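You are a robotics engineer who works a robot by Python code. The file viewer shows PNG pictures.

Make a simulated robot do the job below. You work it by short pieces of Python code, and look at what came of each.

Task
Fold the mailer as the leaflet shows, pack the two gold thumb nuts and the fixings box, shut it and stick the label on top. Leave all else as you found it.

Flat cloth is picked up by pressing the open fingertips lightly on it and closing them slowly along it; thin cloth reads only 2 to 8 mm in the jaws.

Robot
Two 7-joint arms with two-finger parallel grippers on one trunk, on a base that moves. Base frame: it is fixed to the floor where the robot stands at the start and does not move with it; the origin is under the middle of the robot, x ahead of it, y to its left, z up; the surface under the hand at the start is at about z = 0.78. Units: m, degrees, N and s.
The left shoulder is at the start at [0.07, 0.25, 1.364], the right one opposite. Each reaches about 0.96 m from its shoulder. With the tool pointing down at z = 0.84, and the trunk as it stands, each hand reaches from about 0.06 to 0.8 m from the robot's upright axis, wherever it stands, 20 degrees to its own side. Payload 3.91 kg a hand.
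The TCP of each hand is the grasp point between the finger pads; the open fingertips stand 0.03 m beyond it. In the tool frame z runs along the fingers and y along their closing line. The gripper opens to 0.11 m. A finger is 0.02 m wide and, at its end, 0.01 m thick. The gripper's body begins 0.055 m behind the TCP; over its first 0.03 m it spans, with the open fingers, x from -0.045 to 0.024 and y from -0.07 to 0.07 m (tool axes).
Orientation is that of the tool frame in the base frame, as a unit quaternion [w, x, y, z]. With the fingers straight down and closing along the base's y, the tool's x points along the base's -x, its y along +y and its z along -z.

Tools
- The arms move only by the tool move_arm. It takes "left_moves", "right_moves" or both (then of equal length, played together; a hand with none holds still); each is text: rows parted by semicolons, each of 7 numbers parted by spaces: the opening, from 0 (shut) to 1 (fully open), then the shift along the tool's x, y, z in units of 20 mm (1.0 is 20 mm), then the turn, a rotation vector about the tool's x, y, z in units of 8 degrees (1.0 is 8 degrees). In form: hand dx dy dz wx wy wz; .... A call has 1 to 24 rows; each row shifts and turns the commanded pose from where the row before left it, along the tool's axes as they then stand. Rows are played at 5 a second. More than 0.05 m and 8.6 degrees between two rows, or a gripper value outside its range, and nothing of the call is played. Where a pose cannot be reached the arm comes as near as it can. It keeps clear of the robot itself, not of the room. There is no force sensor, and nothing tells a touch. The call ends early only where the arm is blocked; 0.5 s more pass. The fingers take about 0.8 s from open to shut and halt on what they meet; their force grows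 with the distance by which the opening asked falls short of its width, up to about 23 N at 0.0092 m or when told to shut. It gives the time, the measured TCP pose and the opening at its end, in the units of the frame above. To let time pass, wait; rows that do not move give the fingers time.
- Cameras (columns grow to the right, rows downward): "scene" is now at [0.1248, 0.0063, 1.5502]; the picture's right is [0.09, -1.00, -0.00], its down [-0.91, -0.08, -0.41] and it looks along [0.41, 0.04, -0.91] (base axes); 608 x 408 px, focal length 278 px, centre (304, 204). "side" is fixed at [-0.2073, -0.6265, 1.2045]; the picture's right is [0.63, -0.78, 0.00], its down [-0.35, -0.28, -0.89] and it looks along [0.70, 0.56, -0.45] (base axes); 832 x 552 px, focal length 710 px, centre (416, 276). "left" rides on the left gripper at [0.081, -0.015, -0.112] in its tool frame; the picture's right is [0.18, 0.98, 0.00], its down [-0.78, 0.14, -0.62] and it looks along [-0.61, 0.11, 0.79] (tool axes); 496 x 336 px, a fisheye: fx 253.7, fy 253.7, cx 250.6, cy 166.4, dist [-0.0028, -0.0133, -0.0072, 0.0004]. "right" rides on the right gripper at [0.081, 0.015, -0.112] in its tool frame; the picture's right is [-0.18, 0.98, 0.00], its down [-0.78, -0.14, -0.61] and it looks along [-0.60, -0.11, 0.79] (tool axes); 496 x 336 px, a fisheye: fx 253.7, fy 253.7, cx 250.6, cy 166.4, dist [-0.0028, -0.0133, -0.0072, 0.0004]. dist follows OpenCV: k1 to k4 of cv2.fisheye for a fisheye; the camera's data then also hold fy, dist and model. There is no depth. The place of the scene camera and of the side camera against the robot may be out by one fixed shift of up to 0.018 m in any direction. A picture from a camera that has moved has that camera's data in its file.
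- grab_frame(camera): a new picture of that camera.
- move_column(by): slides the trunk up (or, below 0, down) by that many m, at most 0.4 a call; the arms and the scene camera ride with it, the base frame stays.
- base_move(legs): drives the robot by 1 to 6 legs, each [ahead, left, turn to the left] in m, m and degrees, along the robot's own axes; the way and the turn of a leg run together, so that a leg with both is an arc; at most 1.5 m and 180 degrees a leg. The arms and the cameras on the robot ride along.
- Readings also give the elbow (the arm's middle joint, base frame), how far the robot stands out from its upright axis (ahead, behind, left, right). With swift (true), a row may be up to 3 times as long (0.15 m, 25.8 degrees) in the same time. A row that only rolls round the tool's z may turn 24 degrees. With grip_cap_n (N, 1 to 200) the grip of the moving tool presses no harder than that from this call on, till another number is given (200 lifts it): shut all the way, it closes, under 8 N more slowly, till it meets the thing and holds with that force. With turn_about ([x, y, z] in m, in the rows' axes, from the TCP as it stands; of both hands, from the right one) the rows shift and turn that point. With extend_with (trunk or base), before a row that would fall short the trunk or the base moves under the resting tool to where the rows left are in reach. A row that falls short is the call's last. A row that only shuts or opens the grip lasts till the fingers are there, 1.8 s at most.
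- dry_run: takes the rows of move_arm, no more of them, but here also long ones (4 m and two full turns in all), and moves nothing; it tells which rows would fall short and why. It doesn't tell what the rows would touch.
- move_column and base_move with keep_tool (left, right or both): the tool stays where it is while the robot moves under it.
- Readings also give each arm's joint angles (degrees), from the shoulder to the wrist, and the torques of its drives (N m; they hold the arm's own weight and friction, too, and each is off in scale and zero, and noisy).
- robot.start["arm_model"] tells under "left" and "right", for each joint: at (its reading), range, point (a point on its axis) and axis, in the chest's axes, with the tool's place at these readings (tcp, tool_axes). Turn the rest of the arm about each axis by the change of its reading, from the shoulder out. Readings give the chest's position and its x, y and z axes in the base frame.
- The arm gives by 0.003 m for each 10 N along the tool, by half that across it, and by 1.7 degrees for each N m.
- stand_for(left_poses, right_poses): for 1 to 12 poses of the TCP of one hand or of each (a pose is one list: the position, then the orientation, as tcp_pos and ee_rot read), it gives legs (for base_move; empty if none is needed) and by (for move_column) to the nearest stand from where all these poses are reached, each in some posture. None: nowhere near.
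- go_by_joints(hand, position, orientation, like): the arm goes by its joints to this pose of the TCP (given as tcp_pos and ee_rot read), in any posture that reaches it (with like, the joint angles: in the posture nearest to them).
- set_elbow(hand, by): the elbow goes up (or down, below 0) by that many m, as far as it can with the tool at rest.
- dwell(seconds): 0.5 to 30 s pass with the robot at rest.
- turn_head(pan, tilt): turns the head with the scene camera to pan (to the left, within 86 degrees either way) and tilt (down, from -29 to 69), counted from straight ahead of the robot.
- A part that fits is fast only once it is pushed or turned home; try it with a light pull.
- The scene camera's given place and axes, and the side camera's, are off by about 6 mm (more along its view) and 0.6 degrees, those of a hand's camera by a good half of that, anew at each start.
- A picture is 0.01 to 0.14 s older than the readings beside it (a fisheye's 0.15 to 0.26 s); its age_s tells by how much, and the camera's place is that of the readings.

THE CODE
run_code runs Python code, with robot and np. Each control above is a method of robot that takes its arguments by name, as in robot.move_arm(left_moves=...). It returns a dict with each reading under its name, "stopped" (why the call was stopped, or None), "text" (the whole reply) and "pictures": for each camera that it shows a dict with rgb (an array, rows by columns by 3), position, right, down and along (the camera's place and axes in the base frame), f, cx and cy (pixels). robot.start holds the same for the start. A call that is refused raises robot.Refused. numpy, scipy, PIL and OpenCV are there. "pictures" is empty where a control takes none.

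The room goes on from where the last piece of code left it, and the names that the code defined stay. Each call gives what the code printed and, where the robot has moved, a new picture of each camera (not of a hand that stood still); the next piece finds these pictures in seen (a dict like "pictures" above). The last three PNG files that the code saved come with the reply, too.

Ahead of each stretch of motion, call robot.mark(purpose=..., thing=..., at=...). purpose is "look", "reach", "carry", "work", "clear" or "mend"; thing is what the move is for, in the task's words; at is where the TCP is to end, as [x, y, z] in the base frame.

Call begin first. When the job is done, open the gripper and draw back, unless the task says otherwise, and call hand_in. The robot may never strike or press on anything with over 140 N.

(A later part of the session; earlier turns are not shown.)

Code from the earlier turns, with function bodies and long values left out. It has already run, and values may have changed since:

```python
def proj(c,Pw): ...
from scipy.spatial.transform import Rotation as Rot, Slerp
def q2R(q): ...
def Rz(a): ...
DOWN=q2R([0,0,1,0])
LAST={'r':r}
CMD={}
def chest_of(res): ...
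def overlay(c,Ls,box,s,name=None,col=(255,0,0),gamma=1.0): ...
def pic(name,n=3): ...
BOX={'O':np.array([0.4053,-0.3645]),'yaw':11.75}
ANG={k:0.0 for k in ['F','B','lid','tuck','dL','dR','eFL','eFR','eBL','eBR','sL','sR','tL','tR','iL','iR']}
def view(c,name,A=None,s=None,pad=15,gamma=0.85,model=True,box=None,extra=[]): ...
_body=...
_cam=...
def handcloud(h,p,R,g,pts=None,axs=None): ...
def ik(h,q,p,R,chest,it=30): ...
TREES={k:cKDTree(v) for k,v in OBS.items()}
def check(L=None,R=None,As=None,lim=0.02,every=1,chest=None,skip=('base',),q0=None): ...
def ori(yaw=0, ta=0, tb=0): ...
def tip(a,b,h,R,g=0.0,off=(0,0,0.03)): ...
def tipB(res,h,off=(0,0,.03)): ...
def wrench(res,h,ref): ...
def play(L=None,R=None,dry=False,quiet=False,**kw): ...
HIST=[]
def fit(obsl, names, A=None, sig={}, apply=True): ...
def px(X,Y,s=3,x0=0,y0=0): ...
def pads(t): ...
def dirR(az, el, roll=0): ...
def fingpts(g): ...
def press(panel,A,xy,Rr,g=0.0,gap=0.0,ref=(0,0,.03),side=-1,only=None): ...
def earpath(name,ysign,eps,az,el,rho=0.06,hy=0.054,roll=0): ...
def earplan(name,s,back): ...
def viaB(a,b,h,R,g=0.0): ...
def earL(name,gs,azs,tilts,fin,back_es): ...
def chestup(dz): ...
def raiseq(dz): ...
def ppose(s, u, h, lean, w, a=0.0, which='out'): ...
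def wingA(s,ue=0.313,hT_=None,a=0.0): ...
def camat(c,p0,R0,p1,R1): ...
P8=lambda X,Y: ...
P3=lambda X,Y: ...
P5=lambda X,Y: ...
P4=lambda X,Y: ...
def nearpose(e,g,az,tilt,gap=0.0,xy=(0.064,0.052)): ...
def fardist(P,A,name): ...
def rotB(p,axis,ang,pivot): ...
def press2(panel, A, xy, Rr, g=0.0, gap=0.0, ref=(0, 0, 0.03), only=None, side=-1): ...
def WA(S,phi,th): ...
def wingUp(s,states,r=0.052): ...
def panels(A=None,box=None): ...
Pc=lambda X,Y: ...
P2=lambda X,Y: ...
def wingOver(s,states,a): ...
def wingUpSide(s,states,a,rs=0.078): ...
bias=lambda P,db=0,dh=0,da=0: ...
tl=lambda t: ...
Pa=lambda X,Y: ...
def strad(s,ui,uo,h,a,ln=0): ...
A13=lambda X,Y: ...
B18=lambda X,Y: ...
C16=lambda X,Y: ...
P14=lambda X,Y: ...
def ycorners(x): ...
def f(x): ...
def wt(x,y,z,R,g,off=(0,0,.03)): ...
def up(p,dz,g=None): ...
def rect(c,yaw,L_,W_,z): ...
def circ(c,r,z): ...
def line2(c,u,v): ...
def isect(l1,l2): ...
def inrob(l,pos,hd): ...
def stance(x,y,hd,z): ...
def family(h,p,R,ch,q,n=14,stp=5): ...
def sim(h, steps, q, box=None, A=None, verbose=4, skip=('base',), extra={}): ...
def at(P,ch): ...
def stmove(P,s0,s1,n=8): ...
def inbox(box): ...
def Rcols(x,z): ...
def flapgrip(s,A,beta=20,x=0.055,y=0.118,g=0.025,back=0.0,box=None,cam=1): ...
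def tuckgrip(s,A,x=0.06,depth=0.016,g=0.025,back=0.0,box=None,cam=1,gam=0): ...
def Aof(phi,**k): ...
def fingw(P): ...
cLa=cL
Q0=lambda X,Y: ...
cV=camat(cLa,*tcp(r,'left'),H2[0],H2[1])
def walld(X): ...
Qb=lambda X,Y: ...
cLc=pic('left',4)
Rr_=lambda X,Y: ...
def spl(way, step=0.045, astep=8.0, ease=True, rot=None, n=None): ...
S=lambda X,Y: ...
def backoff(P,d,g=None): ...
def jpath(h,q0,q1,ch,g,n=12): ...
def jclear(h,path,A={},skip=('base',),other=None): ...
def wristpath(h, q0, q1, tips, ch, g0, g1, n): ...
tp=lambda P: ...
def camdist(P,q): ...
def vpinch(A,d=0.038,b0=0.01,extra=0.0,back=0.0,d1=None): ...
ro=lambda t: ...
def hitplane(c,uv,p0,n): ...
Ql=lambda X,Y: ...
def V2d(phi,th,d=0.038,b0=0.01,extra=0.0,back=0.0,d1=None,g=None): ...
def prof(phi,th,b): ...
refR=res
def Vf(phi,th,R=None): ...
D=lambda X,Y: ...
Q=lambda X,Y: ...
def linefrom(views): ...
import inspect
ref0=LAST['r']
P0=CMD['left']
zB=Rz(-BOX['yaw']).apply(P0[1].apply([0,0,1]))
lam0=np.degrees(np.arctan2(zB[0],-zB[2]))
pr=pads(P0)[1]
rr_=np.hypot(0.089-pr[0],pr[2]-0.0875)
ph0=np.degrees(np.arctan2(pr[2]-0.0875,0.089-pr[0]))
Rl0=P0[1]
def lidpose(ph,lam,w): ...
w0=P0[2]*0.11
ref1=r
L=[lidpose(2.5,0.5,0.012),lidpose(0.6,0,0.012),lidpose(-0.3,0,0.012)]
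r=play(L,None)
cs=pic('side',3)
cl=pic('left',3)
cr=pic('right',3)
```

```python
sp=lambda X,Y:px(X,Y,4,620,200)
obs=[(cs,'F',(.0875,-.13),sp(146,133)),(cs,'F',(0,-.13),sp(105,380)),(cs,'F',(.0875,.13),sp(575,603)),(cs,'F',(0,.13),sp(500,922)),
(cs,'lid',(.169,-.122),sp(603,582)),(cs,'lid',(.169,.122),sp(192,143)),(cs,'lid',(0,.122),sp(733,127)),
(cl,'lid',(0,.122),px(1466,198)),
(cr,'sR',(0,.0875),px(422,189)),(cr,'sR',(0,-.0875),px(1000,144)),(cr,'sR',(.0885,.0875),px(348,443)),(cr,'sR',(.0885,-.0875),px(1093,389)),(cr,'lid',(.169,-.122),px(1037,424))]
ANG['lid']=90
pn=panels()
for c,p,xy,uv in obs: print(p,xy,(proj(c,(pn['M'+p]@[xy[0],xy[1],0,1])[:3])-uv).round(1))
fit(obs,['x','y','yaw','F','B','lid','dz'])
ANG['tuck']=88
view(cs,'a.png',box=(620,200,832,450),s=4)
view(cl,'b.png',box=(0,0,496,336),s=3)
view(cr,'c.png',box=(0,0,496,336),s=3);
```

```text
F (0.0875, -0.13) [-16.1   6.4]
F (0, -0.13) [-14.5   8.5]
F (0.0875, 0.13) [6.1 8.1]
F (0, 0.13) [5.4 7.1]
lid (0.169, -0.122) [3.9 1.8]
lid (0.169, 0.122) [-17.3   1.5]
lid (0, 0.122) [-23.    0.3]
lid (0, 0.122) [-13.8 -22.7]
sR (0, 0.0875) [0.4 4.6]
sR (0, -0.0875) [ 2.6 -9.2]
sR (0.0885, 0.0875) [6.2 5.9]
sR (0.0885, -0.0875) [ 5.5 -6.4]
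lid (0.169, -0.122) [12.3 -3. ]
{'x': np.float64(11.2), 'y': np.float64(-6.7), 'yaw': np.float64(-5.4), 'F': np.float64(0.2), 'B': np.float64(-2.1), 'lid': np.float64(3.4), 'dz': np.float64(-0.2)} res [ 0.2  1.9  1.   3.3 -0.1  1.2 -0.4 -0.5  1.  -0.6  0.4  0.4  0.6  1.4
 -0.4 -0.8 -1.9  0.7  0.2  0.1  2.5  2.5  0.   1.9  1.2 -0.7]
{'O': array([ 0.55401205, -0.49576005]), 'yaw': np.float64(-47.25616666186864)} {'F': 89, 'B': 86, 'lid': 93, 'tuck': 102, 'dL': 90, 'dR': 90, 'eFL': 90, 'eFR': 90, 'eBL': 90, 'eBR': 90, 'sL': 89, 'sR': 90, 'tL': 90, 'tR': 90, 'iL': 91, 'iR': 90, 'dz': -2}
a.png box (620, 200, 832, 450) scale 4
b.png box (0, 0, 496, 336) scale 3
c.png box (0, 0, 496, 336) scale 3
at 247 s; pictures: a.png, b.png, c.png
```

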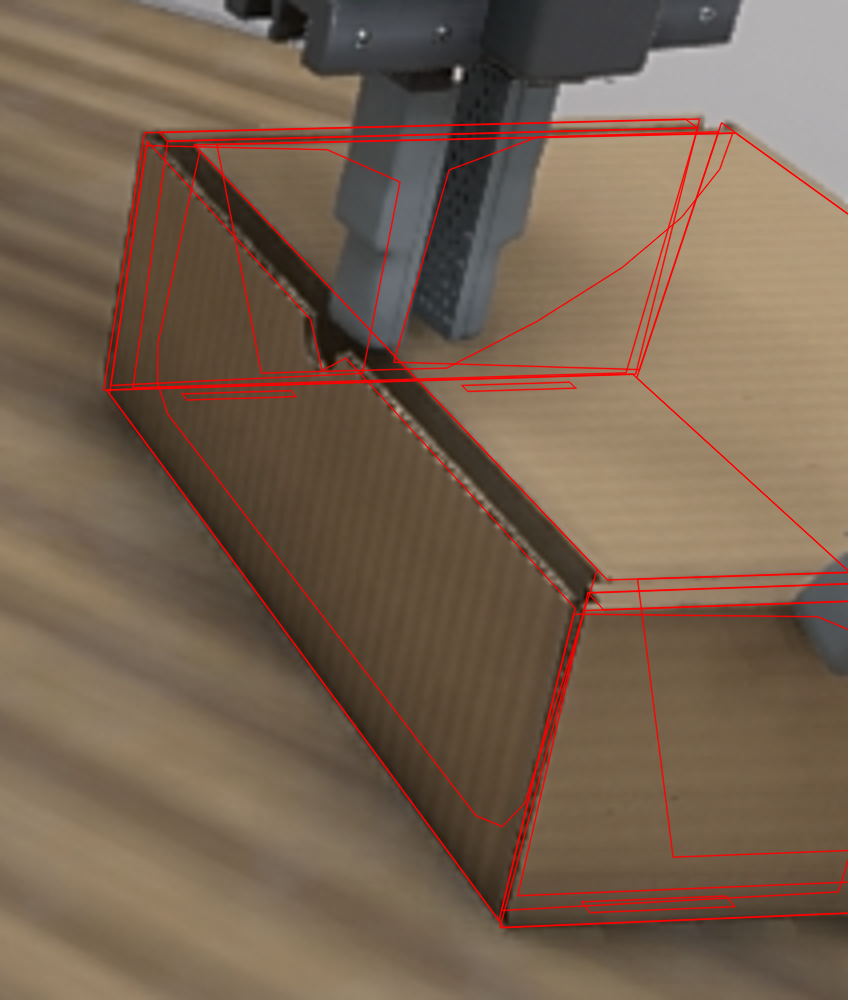

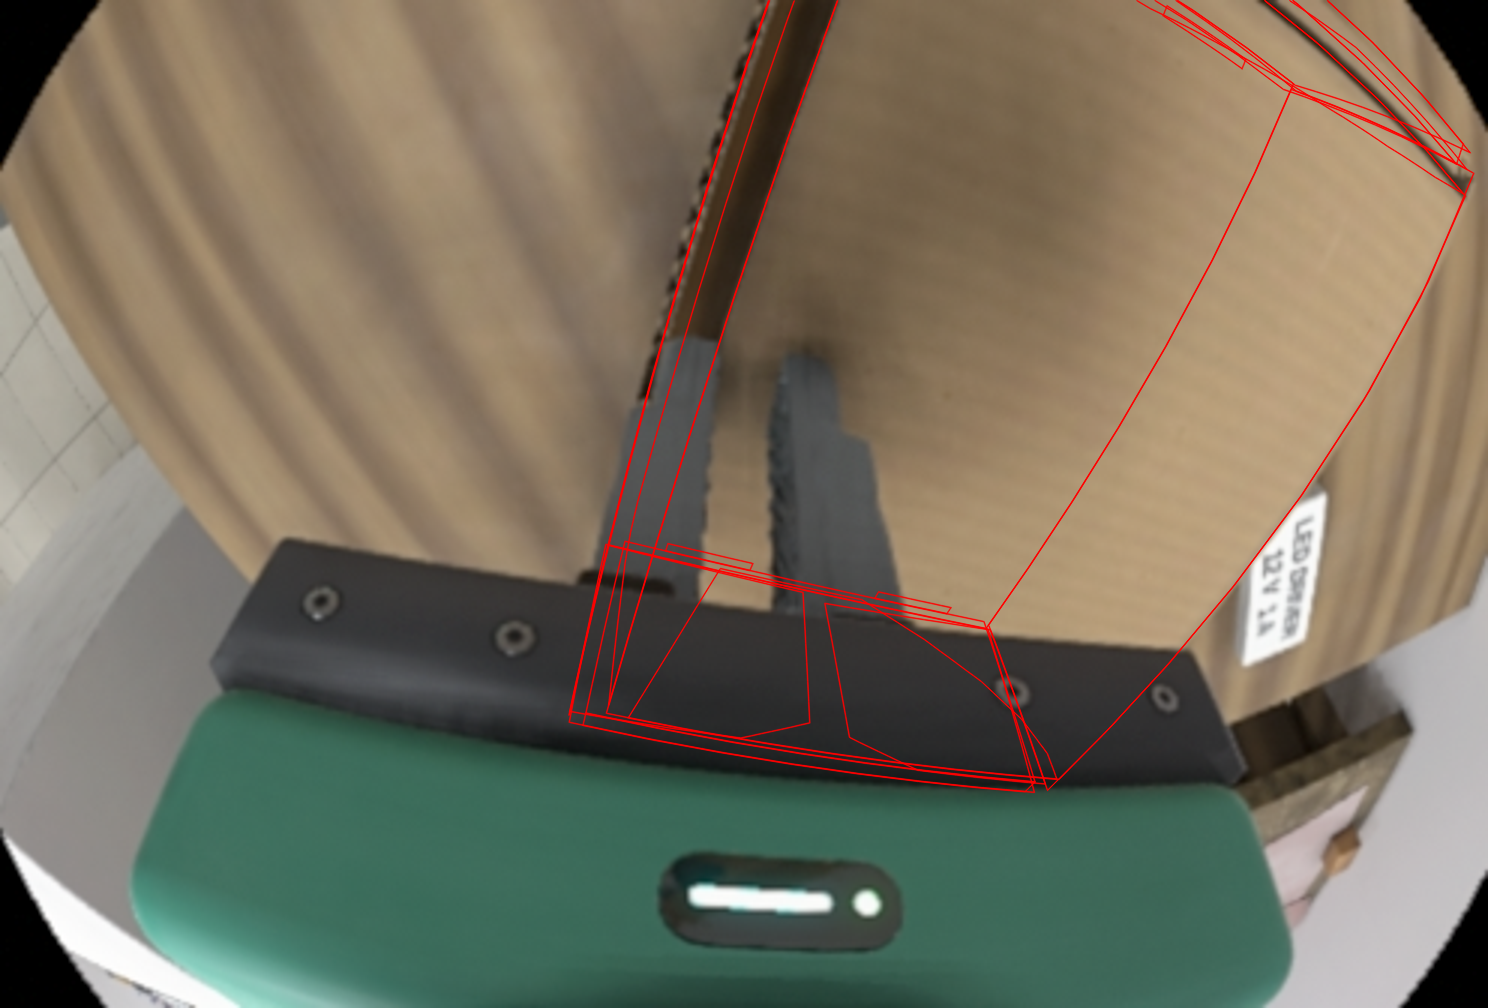

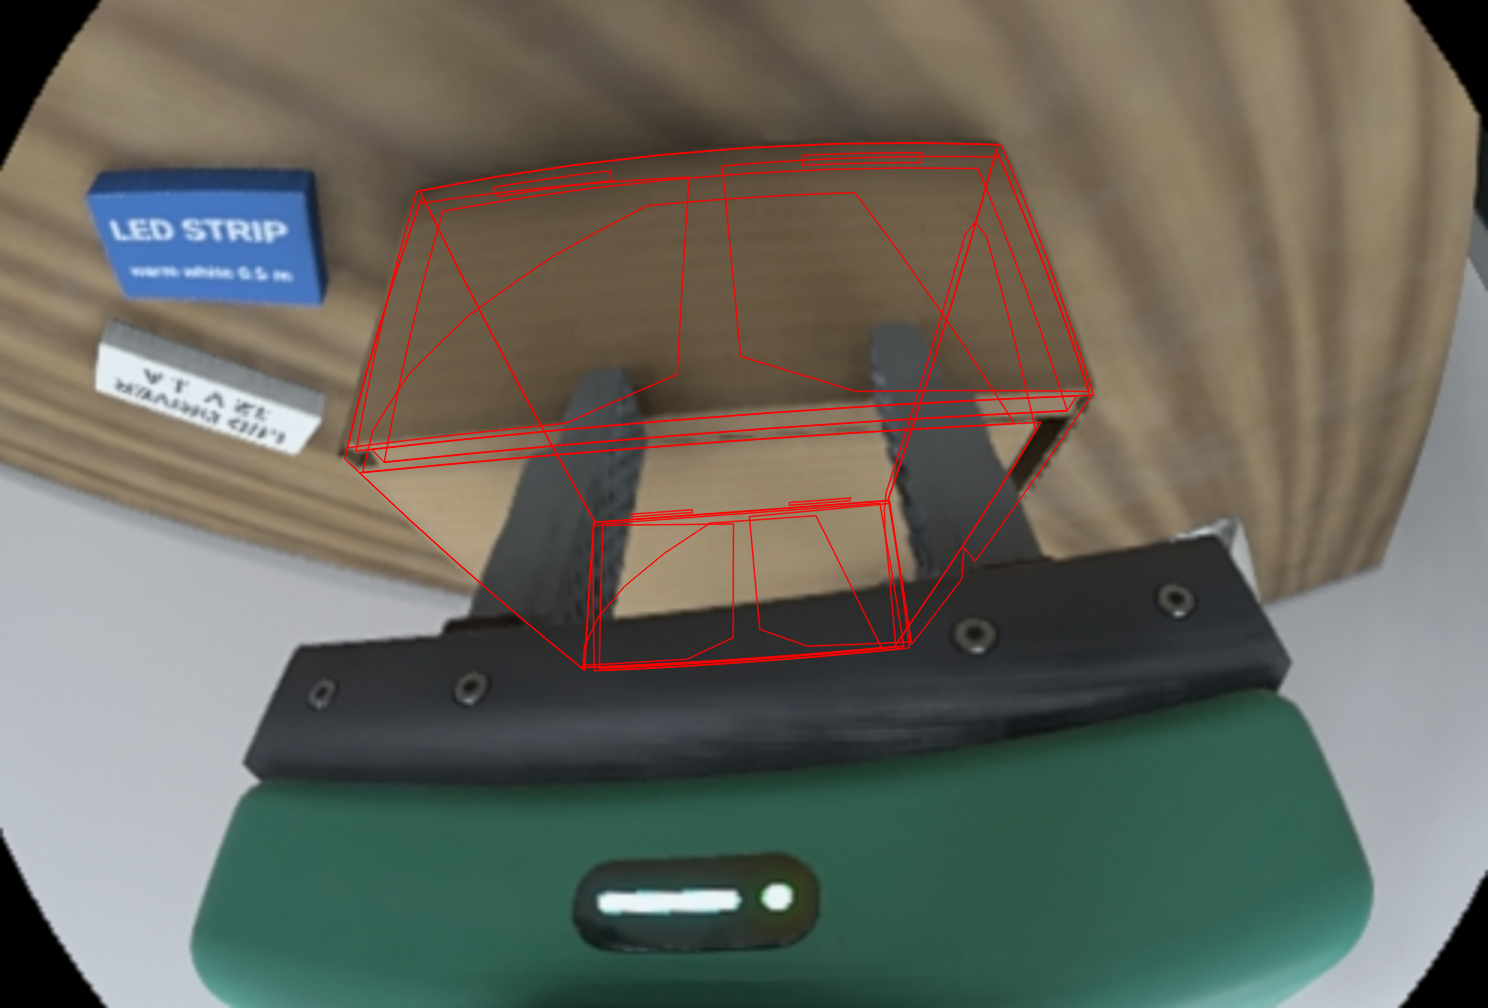

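```python
am=robot.start['arm_model']['left']
print([j['range'] for j in am['joints']] if 'joints' in am else am)
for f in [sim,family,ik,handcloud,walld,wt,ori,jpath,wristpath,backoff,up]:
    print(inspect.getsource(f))
cs8=pic('side',12)
overlay(cs8,[],(300,135,430,250),9,'a.png',gamma=1.0);
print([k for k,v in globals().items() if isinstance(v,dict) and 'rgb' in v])
```

```text
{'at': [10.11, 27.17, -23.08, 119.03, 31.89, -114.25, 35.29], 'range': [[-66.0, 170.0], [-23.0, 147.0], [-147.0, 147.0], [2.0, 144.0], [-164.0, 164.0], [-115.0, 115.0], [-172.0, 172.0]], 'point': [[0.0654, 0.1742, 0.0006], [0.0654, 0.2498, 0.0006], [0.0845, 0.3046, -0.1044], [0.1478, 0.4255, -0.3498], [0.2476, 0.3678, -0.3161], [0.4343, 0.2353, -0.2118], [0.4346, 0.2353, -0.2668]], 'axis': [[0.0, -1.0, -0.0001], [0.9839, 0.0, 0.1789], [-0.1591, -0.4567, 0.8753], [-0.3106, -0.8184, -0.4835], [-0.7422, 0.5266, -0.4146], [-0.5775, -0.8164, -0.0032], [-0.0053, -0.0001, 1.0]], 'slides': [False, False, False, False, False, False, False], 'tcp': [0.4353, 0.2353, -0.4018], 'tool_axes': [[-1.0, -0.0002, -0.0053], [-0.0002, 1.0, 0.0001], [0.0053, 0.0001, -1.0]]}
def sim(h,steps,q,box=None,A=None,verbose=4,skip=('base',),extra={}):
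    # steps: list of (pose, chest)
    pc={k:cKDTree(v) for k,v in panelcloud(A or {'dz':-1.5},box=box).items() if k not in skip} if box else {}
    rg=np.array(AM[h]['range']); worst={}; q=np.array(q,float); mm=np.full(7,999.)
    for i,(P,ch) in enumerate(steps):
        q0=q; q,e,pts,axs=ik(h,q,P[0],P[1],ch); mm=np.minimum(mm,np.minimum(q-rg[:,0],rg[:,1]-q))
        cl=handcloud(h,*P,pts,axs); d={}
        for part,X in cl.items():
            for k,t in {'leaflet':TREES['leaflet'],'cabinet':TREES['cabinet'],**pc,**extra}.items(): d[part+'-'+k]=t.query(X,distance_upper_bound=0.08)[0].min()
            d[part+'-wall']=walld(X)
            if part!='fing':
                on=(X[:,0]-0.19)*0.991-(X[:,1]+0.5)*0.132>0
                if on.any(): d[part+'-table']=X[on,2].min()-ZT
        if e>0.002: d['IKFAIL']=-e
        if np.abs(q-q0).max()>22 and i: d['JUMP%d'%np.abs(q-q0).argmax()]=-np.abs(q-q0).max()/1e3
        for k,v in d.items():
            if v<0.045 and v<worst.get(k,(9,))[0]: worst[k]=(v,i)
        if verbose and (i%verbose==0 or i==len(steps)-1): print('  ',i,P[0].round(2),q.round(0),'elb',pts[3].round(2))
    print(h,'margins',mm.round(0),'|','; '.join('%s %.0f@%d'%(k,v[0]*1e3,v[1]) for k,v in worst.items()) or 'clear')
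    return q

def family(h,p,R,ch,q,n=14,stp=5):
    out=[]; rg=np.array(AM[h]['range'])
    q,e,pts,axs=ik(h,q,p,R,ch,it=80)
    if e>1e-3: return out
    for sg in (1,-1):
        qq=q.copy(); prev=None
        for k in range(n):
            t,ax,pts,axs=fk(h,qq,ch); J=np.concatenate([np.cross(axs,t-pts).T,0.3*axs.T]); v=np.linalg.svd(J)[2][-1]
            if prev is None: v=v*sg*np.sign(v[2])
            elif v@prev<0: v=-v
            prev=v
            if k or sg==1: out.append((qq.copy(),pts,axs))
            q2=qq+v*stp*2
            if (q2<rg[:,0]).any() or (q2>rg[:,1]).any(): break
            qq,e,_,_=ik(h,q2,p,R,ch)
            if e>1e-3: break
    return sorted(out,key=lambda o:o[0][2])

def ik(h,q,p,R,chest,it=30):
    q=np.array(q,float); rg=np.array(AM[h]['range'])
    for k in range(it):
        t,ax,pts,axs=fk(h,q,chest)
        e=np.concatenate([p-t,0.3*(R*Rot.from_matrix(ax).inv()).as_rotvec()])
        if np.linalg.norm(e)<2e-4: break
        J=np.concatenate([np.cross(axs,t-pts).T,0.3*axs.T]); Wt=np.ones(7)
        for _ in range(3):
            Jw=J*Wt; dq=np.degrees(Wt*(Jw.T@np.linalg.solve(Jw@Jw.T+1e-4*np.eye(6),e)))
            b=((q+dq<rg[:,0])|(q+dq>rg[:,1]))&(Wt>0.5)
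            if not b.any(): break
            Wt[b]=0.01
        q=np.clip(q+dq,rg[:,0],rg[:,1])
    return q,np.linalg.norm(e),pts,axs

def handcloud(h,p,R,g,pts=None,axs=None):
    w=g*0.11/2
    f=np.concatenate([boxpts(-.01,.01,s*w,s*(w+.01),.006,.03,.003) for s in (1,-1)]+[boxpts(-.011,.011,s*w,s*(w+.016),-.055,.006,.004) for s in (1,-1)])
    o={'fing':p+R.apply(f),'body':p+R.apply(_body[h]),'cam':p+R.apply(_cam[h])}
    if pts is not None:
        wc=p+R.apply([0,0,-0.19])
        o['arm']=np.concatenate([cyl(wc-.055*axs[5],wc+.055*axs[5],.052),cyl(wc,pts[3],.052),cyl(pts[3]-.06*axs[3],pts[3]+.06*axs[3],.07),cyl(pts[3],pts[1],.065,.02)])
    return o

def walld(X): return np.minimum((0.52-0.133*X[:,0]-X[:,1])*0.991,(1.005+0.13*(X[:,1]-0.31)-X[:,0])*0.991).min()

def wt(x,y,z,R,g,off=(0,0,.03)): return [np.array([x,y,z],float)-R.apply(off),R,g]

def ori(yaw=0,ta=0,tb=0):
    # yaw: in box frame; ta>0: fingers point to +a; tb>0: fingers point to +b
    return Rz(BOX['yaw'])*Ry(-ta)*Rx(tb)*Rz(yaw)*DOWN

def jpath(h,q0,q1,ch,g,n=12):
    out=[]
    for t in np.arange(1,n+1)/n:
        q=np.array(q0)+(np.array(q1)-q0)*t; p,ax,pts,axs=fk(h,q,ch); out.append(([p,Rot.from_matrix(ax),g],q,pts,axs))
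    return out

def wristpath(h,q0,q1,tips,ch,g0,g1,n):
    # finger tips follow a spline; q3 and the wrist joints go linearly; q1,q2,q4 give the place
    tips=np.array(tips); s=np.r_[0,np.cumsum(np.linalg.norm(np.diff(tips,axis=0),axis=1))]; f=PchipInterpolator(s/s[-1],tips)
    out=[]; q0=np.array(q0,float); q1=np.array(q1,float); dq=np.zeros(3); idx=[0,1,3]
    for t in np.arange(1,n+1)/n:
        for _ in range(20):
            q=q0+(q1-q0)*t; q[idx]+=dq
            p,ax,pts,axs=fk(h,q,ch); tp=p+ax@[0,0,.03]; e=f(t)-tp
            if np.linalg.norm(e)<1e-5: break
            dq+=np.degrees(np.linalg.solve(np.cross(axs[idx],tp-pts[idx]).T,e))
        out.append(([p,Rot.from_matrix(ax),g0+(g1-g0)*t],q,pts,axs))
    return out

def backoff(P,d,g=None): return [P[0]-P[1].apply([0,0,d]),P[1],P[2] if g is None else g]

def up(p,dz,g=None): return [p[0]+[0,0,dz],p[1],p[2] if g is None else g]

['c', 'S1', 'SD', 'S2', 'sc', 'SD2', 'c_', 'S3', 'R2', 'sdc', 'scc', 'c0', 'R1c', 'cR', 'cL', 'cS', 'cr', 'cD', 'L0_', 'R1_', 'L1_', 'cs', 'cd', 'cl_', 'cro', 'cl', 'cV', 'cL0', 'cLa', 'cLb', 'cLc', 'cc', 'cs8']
at 247 s; pictures: a.png
```

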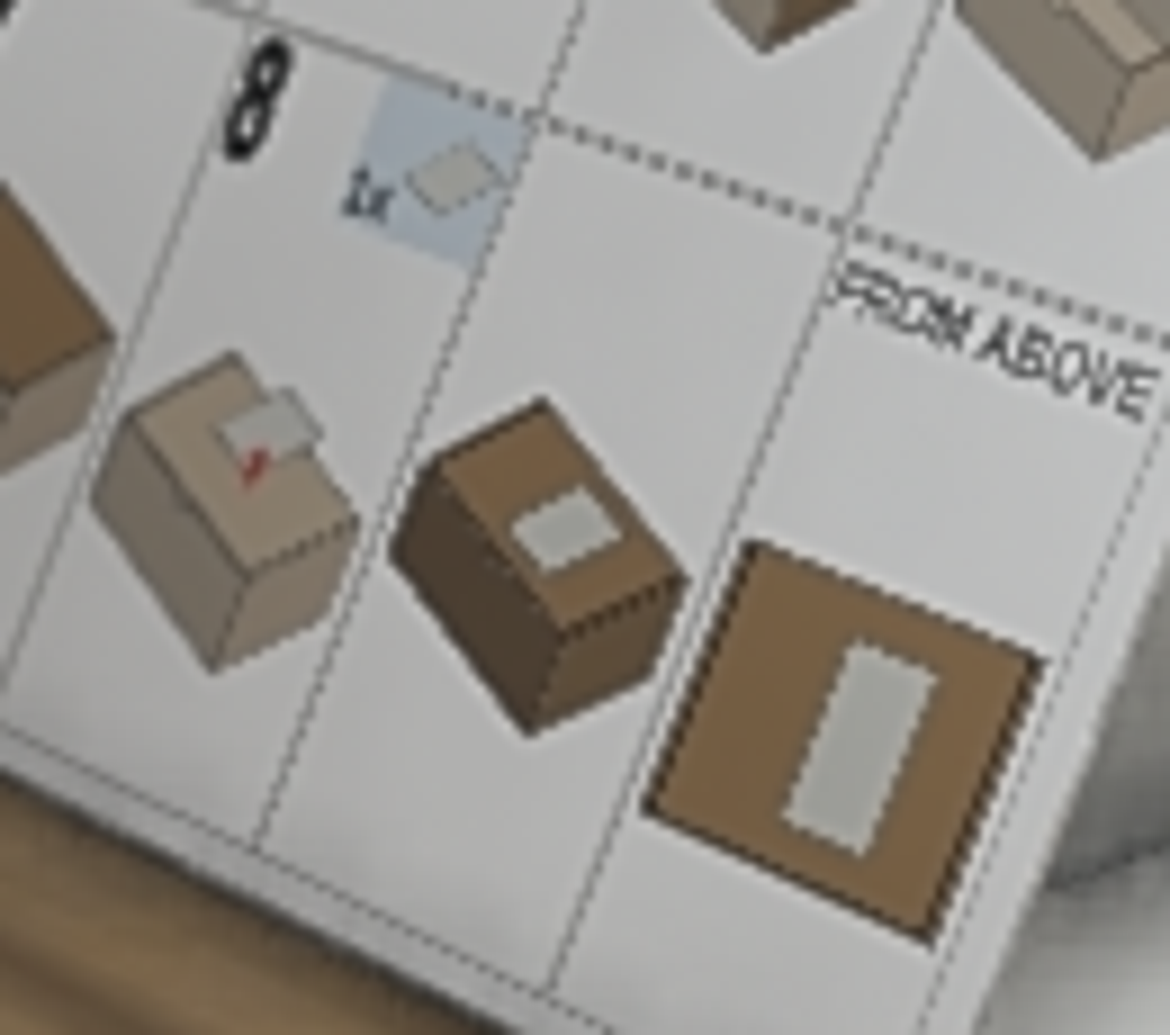

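```python
LAB=np.array([[0.7497,0.296,.8515],[0.760,0.372,.8515],[0.875,0.3577,.8515],[0.865,0.278,.8515]])
for k in ['cV','cL0','cLa','cLb','cLc','c0','S1','S2','S3','L0_','L1_']:
    c_=globals()[k]; print(k,np.round(c_['position'],3),proj(c_,LAB).round(0).tolist())
overlay(cV,[],(0,0,496,336),3,'a.png',gamma=0.9)
overlay(cLa,[],(0,0,496,336),3,'b.png',gamma=0.9)
overlay(cLc,[],(0,0,496,336),3,'c.png',gamma=0.9);
```

```text
cV [0.833 0.285 1.09 ] [[275.0, -102.0], [359.0, -76.0], [331.0, 26.0], [246.0, 6.0]]
cL0 [ 0.587 -0.193  1.119] [[518.0, 112.0], [529.0, 118.0], [509.0, 157.0], [494.0, 155.0]]
cLa [0.716 0.063 1.133] [[378.0, 114.0], [399.0, 145.0], [342.0, 183.0], [314.0, 159.0]]
cLb [0.836 0.302 1.122] [[257.0, -98.0], [334.0, -79.0], [309.0, 14.0], [232.0, -2.0]]
cLc [0.835 0.302 1.002] [[255.0, -137.0], [384.0, -100.0], [343.0, 48.0], [212.0, 19.0]]
c0 [0.125 0.006 1.55 ] [[232.0, 110.0], [210.0, 106.0], [221.0, 81.0], [244.0, 85.0]]
S1 [ 0.125 -0.069  1.581] [[1.0, 369.0], [-43.0, 393.0], [-39.0, 348.0], [3.0, 328.0]]
S2 [ 0.123 -0.07   1.58 ] [[1.0, 369.0], [-43.0, 393.0], [-39.0, 348.0], [3.0, 328.0]]
S3 [ 0.118 -0.123  1.576] [[31.0, 307.0], [-5.0, 321.0], [1.0, 283.0], [36.0, 270.0]]
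L0_ [ 0.294 -0.04   0.851] [[-10000.0, 183.0], [-10000.0, 175.0], [-10000.0, 186.0], [-10000.0, 194.0]]
L1_ [ 0.295 -0.04   0.851] [[-10000.0, 182.0], [-10000.0, 174.0], [-10000.0, 185.0], [-10000.0, 193.0]]
at 247 s; pictures: a.png, b.png, c.png
```

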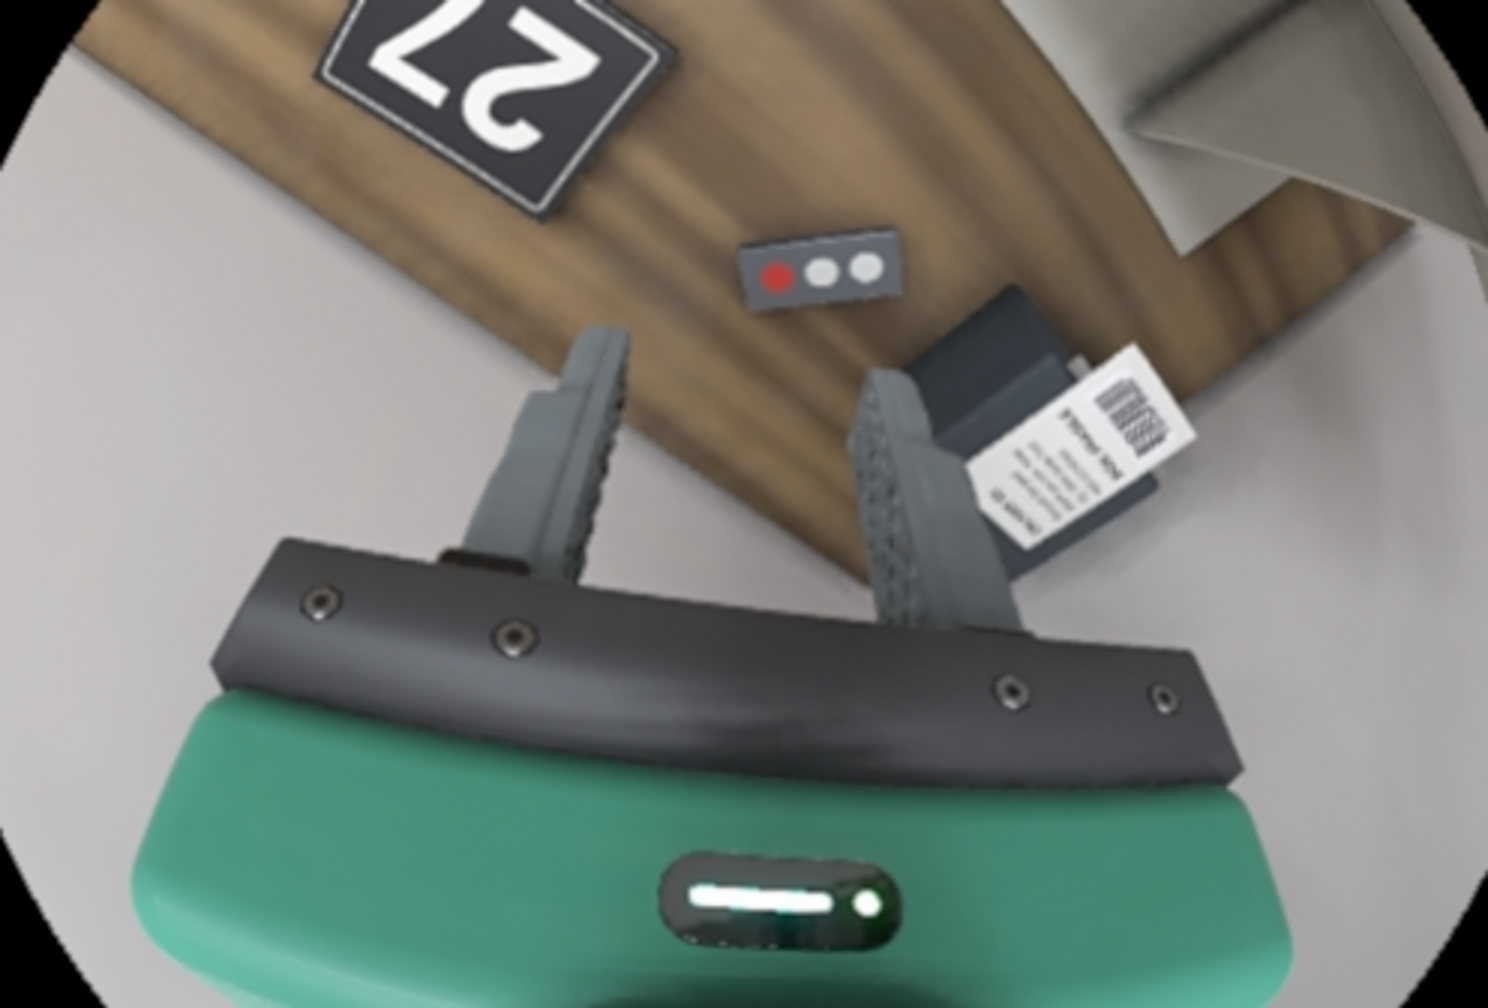

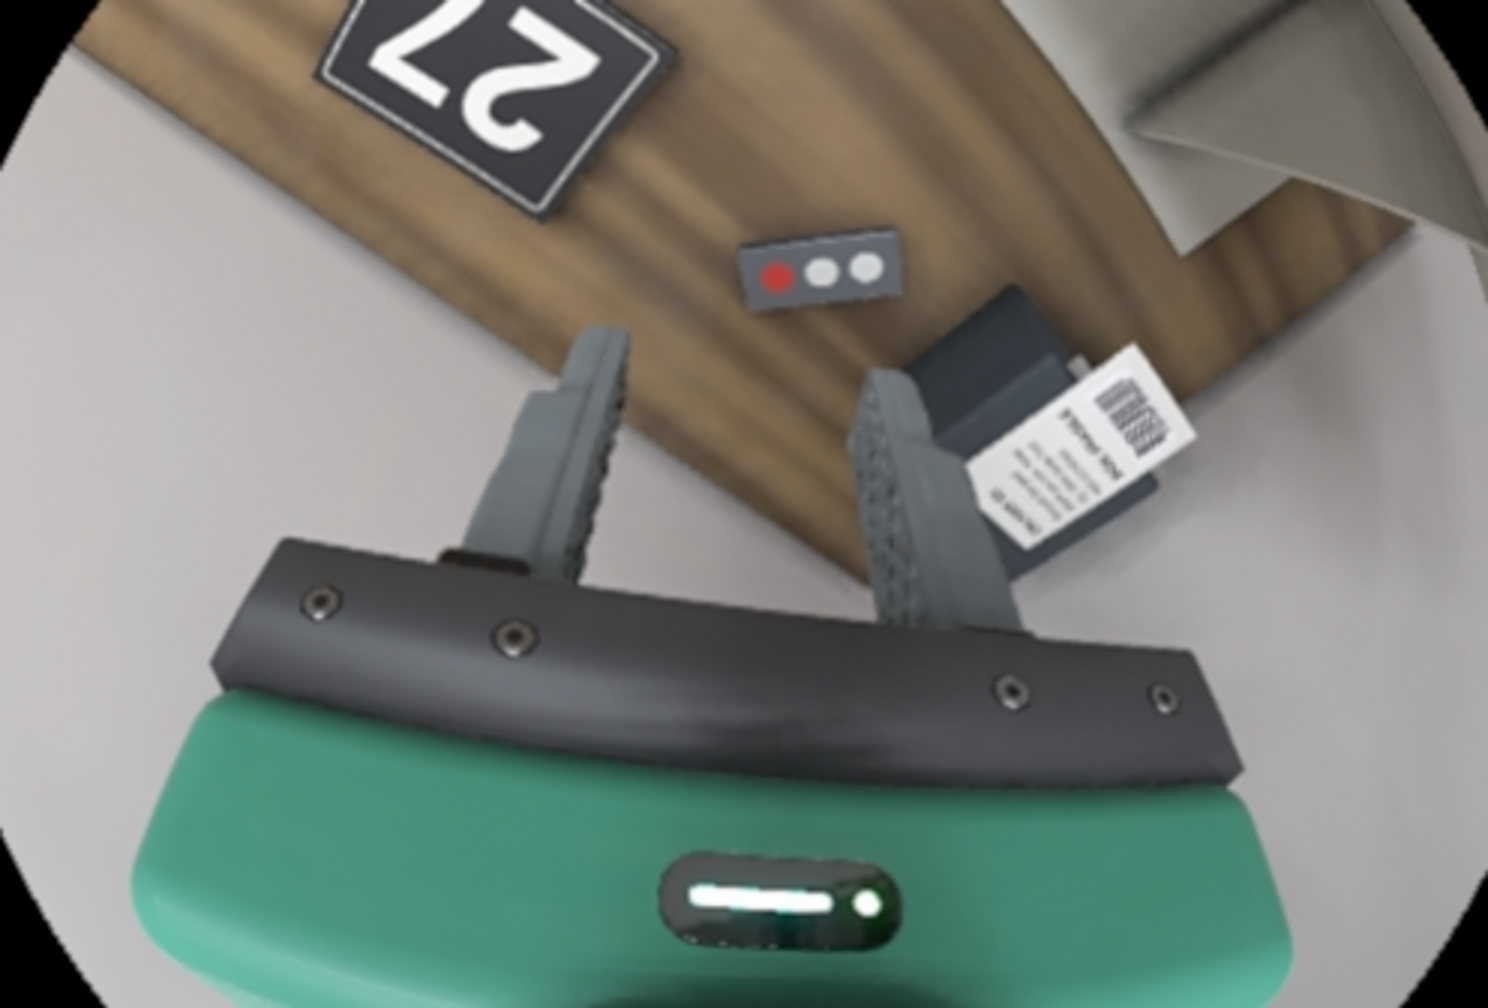

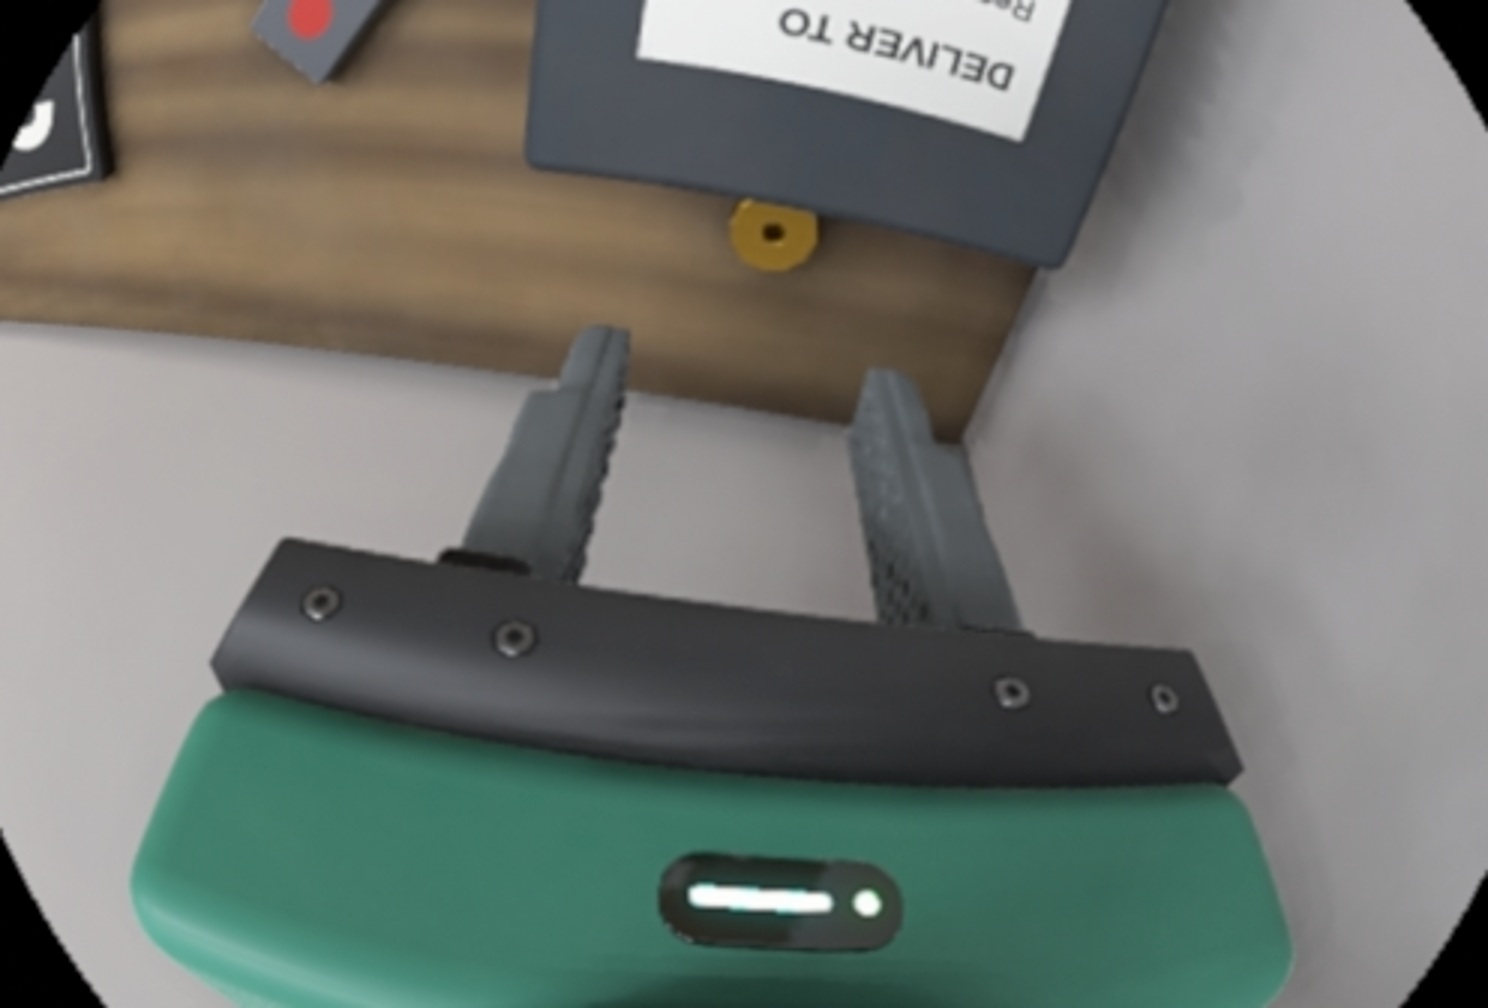

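```python
overlay(cLa,[],(295,85,415,200),9,'a.png',gamma=1.0)
r=LAST['r']; ch=chest_of(r); print(ch[0], r['chest position'])
qL=np.array(r['left_joint angles'])
ax_=np.array([np.cos(np.radians(-7.3)),np.sin(np.radians(-7.3)),0]); wy_=np.array([-ax_[1],ax_[0],0])
Fm=(LAB[0]+LAB[1])/2
for nm,Rg in [('cam+x',Rz(180-7.3)*DOWN),('cam-x',Rz(-7.3)*DOWN)]:
    P=wt(*(Fm+0.013*ax_+[0,0,-0.008]),Rg,0.9)
    for q0 in ([60,40,-60,70,30,-70,-100],[60,40,-60,70,30,-70,100],[60,40,-60,70,30,-70,0]):
        fam=family('left',P[0],P[1],ch,q0)
        print(nm,q0,len(fam))
        for q,pts,axs in fam[::4]:
            cl_=handcloud('left',*P,pts,axs)
            print('  ',q.round(0),pts[3].round(2),{k:(round(TREES['leaflet'].query(X)[0].min()*1e3),round(walld(X)*1e3)) for k,X in cl_.items()})
```

```text
[ 0.1108 -0.0973  1.4903] [0.1108, -0.0973, 1.4903]
cam+x [60, 40, -60, 70, 30, -70, -100] 0
cam+x [60, 40, -60, 70, 30, -70, 100] 10
   [  6.  81. -91.  62. 163. -19. 148.] [0.64 0.27 1.41] {'fing': (83, 19), 'body': (71, 15), 'cam': (144, 49), 'arm': (49, 11)}
   [-15.  80. -63.  62. 147. -21. 158.] [0.63 0.29 1.4 ] {'fing': (83, 19), 'body': (71, 15), 'cam': (144, 49), 'arm': (56, 15)}
   [-34.  76. -36.  62. 128. -25. 169.] [0.6  0.31 1.39] {'fing': (83, 19), 'body': (71, 15), 'cam': (144, 49), 'arm': (55, 21)}
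cam+x [60, 40, -60, 70, 30, -70, 0] 21
   [  46.   76. -146.   62.   26.   20.  -61.] [0.68 0.22 1.4 ] {'fing': (83, 19), 'body': (71, 15), 'cam': (144, 49), 'arm': (37, 13)}
   [  30.   79. -121.   62.    3.   19.  -46.] [0.66 0.25 1.41] {'fing': (83, 19), 'body': (71, 15), 'cam': (144, 49), 'arm': (38, 9)}
   [ 10.  81. -95.  62. -15.  19. -34.] [0.65 0.27 1.41] {'fing': (83, 19), 'body': (71, 15), 'cam': (144, 49), 'arm': (49, 10)}
   [-12.  80. -67.  62. -31.  21. -23.] [0.63 0.28 1.4 ] {'fing': (83, 19), 'body': (71, 15), 'cam': (144, 49), 'arm': (56, 14)}
   [-32.  77. -40.  62. -49.  24. -13.] [0.61 0.3  1.4 ] {'fing': (83, 19), 'body': (71, 15), 'cam': (144, 49), 'arm': (56, 20)}
   [-44.  70. -13.  62. -71.  32.  -3.] [0.57 0.33 1.38] {'fing': (83, 19), 'body': (71, 15), 'cam': (144, 49), 'arm': (51, 27)}
cam-x [60, 40, -60, 70, 30, -70, -100] 18
   [  45.   77. -143.   62.   23.   20.  121.] [0.67 0.22 1.41] {'fing': (83, 19), 'body': (71, 15), 'cam': (10, 74), 'arm': (37, 12)}
   [  28.   80. -119.   62.    1.   19.  135.] [0.66 0.25 1.41] {'fing': (83, 19), 'body': (71, 15), 'cam': (10, 74), 'arm': (39, 9)}
   [  7.  81. -92.  62. -16.  19. 147.] [0.64 0.27 1.41] {'fing': (83, 19), 'body': (71, 15), 'cam': (10, 74), 'arm': (49, 10)}
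   [-14.  80. -64.  62. -33.  21. 158.] [0.63 0.28 1.4 ] {'fing': (83, 19), 'body': (71, 15), 'cam': (10, 74), 'arm': (56, 14)}
   [-33.  77. -37.  62. -51.  24. 168.] [0.6  0.3  1.39] {'fing': (83, 19), 'body': (71, 15), 'cam': (10, 74), 'arm': (56, 20)}
cam-x [60, 40, -60, 70, 30, -70, 100] 16
   [  7.  81. -91.  62. 163. -19. -32.] [0.64 0.27 1.41] {'fing': (83, 19), 'body': (71, 15), 'cam': (10, 74), 'arm': (49, 10)}
   [-15.  80. -64.  62. 147. -21. -22.] [0.63 0.28 1.4 ] {'fing': (83, 19), 'body': (71, 15), 'cam': (10, 74), 'arm': (56, 14)}
   [-34.  76. -36.  62. 129. -25. -11.] [0.6  0.31 1.39] {'fing': (83, 19), 'body': (71, 15), 'cam': (10, 74), 'arm': (55, 21)}
   [-45.  68. -10.  62. 106. -33.  -2.] [0.56 0.33 1.37] {'fing': (83, 19), 'body': (71, 15), 'cam': (10, 74), 'arm': (50, 28)}
cam-x [60, 40, -60, 70, 30, -70, 0] 22
   [  6.  81. -91.  62. 163. -19. -32.] [0.64 0.27 1.41] {'fing': (83, 19), 'body': (71, 15), 'cam': (10, 74), 'arm': (49, 11)}
   [-15.  80. -63.  62. 147. -21. -22.] [0.63 0.29 1.4 ] {'fing': (83, 19), 'body': (71, 15), 'cam': (10, 74), 'arm': (56, 14)}
   [-34.  76. -36.  62. 128. -25. -11.] [0.6  0.31 1.39] {'fing': (83, 19), 'body': (71, 15), 'cam': (10, 74), 'arm': (55, 21)}
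   [-45.  68. -10.  62. 105. -33.  -2.] [0.56 0.33 1.37] {'fing': (83, 19), 'body': (71, 15), 'cam': (10, 74), 'arm': (49, 28)}
   [-44.  54.  14.  62.  81. -48.  -1.] [0.49 0.34 1.31] {'fing': (83, 19), 'body': (71, 15), 'cam': (10, 74), 'arm': (37, 29)}
   [-35.  40.  35.  62.  58. -64.  -8.] [0.44 0.31 1.24] {'fing': (83, 19), 'body': (71, 15), 'cam': (10, 74), 'arm': (17, 23)}
at 247 s; pictures: a.png
```

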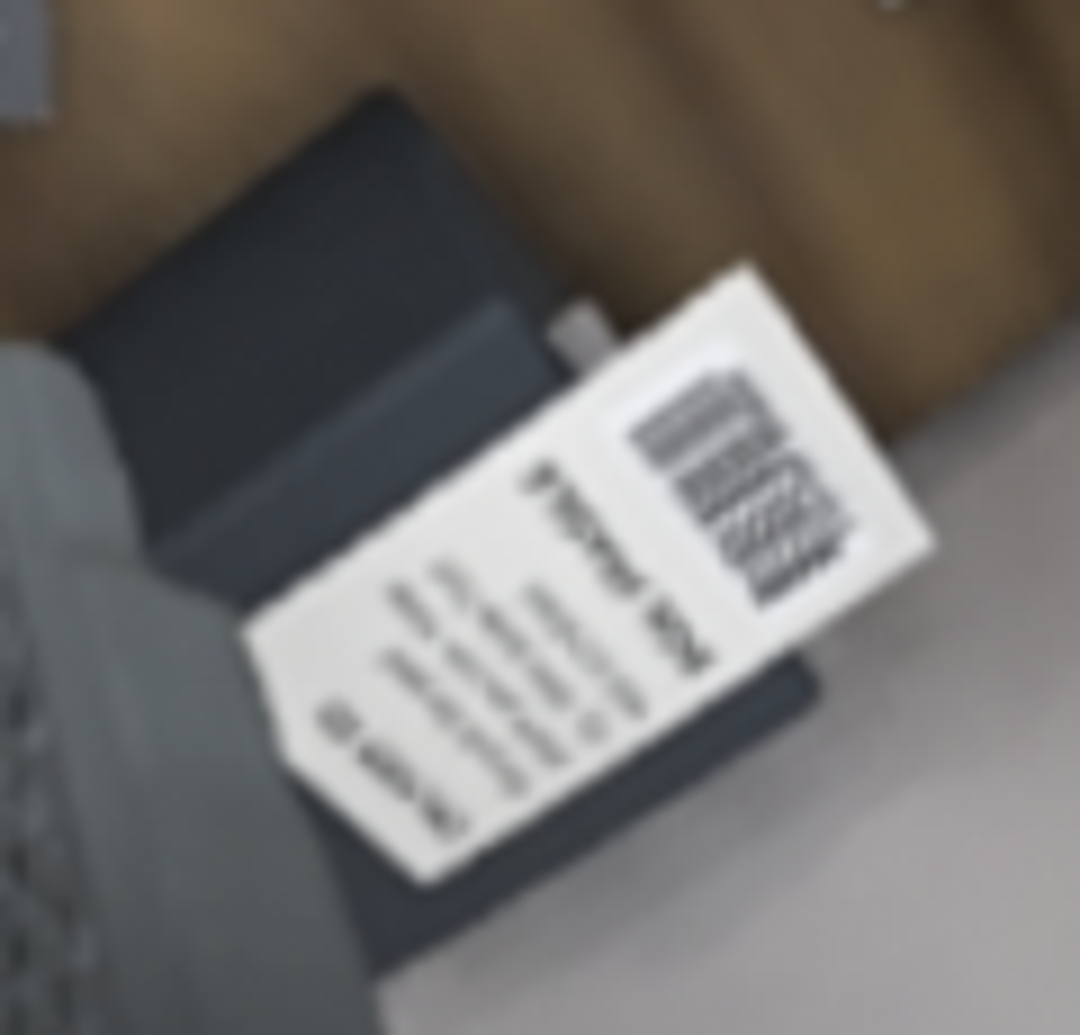

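```python
for h_ in HIST:
    if 'left_tcp_pos' in h_ and h_['left_tcp_pos'][0]>0.6:
        R_=q2R(h_['left_ee_rot'])
        print(h_['time'],np.round(h_['left_tcp_pos'],3),R_.apply([1,0,0]).round(2),R_.apply([0,0,1]).round(2),np.round(h_['left_joint angles']),np.round(h_['left_elbow'],2),np.round(h_['chest position'],2))
print(play([up(CMD['left'],0.01)],None,dry=True).keys())
print(_body['left'].min(0),_body['left'].max(0),_cam['left'].min(0),_cam['left'].max(0))
```

```text
175.3 [ 0.679 -0.2    1.021] [-0.96  0.26 -0.14] [ 0.14 -0.04 -0.99] [ 45.  16. -62.  83.  39. -89.  54.] [0.5  0.15 1.2 ] [ 0.08 -0.1   1.47]
183.6 [0.789 0.109 1.032] [-0.9  -0.42 -0.09] [ 0.08  0.03 -1.  ] [ -8. 102. -50. 105.  79. -31.  93.] [0.65 0.26 1.54] [ 0.11 -0.1   1.47]
185.3 [0.926 0.303 1.019] [-0.99  0.12 -0.1 ] [ 0.1  -0.02 -0.99] [  8.  94. -70.  62. 139. -35. -12.] [0.65 0.27 1.48] [ 0.11 -0.09  1.47]
190.1 [0.924 0.308 0.816] [-0.99  0.12 -0.11] [ 0.11 -0.01 -0.99] [  8.  82. -71.  48. 138. -35. -17.] [0.65 0.26 1.28] [ 0.11 -0.09  1.35]
212.5 [ 0.722 -0.333  1.055] [ 0.63  0.74 -0.25] [-0.14 -0.22 -0.97] [ 42.  51. -60.  92.  71. -70. -48.] [0.69 0.07 1.3 ] [ 0.11 -0.1   1.49]
214.7 [ 0.694 -0.369  1.017] [ 0.63  0.73 -0.27] [-0.14 -0.23 -0.96] [ 41.  44. -62.  88.  67. -68. -46.] [0.68 0.04 1.28] [ 0.11 -0.1   1.49]
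every row is in reach
dict_keys(['stopped', 'text', 'every row is in reach', 'pictures'])
[-0.045 -0.07  -0.15 ] [ 0.04297963  0.07       -0.055     ] [ 0.03055335 -0.035      -0.16166413] [ 0.112       0.01075868 -0.103     ]
at 247 s; pictures: scene, side
```

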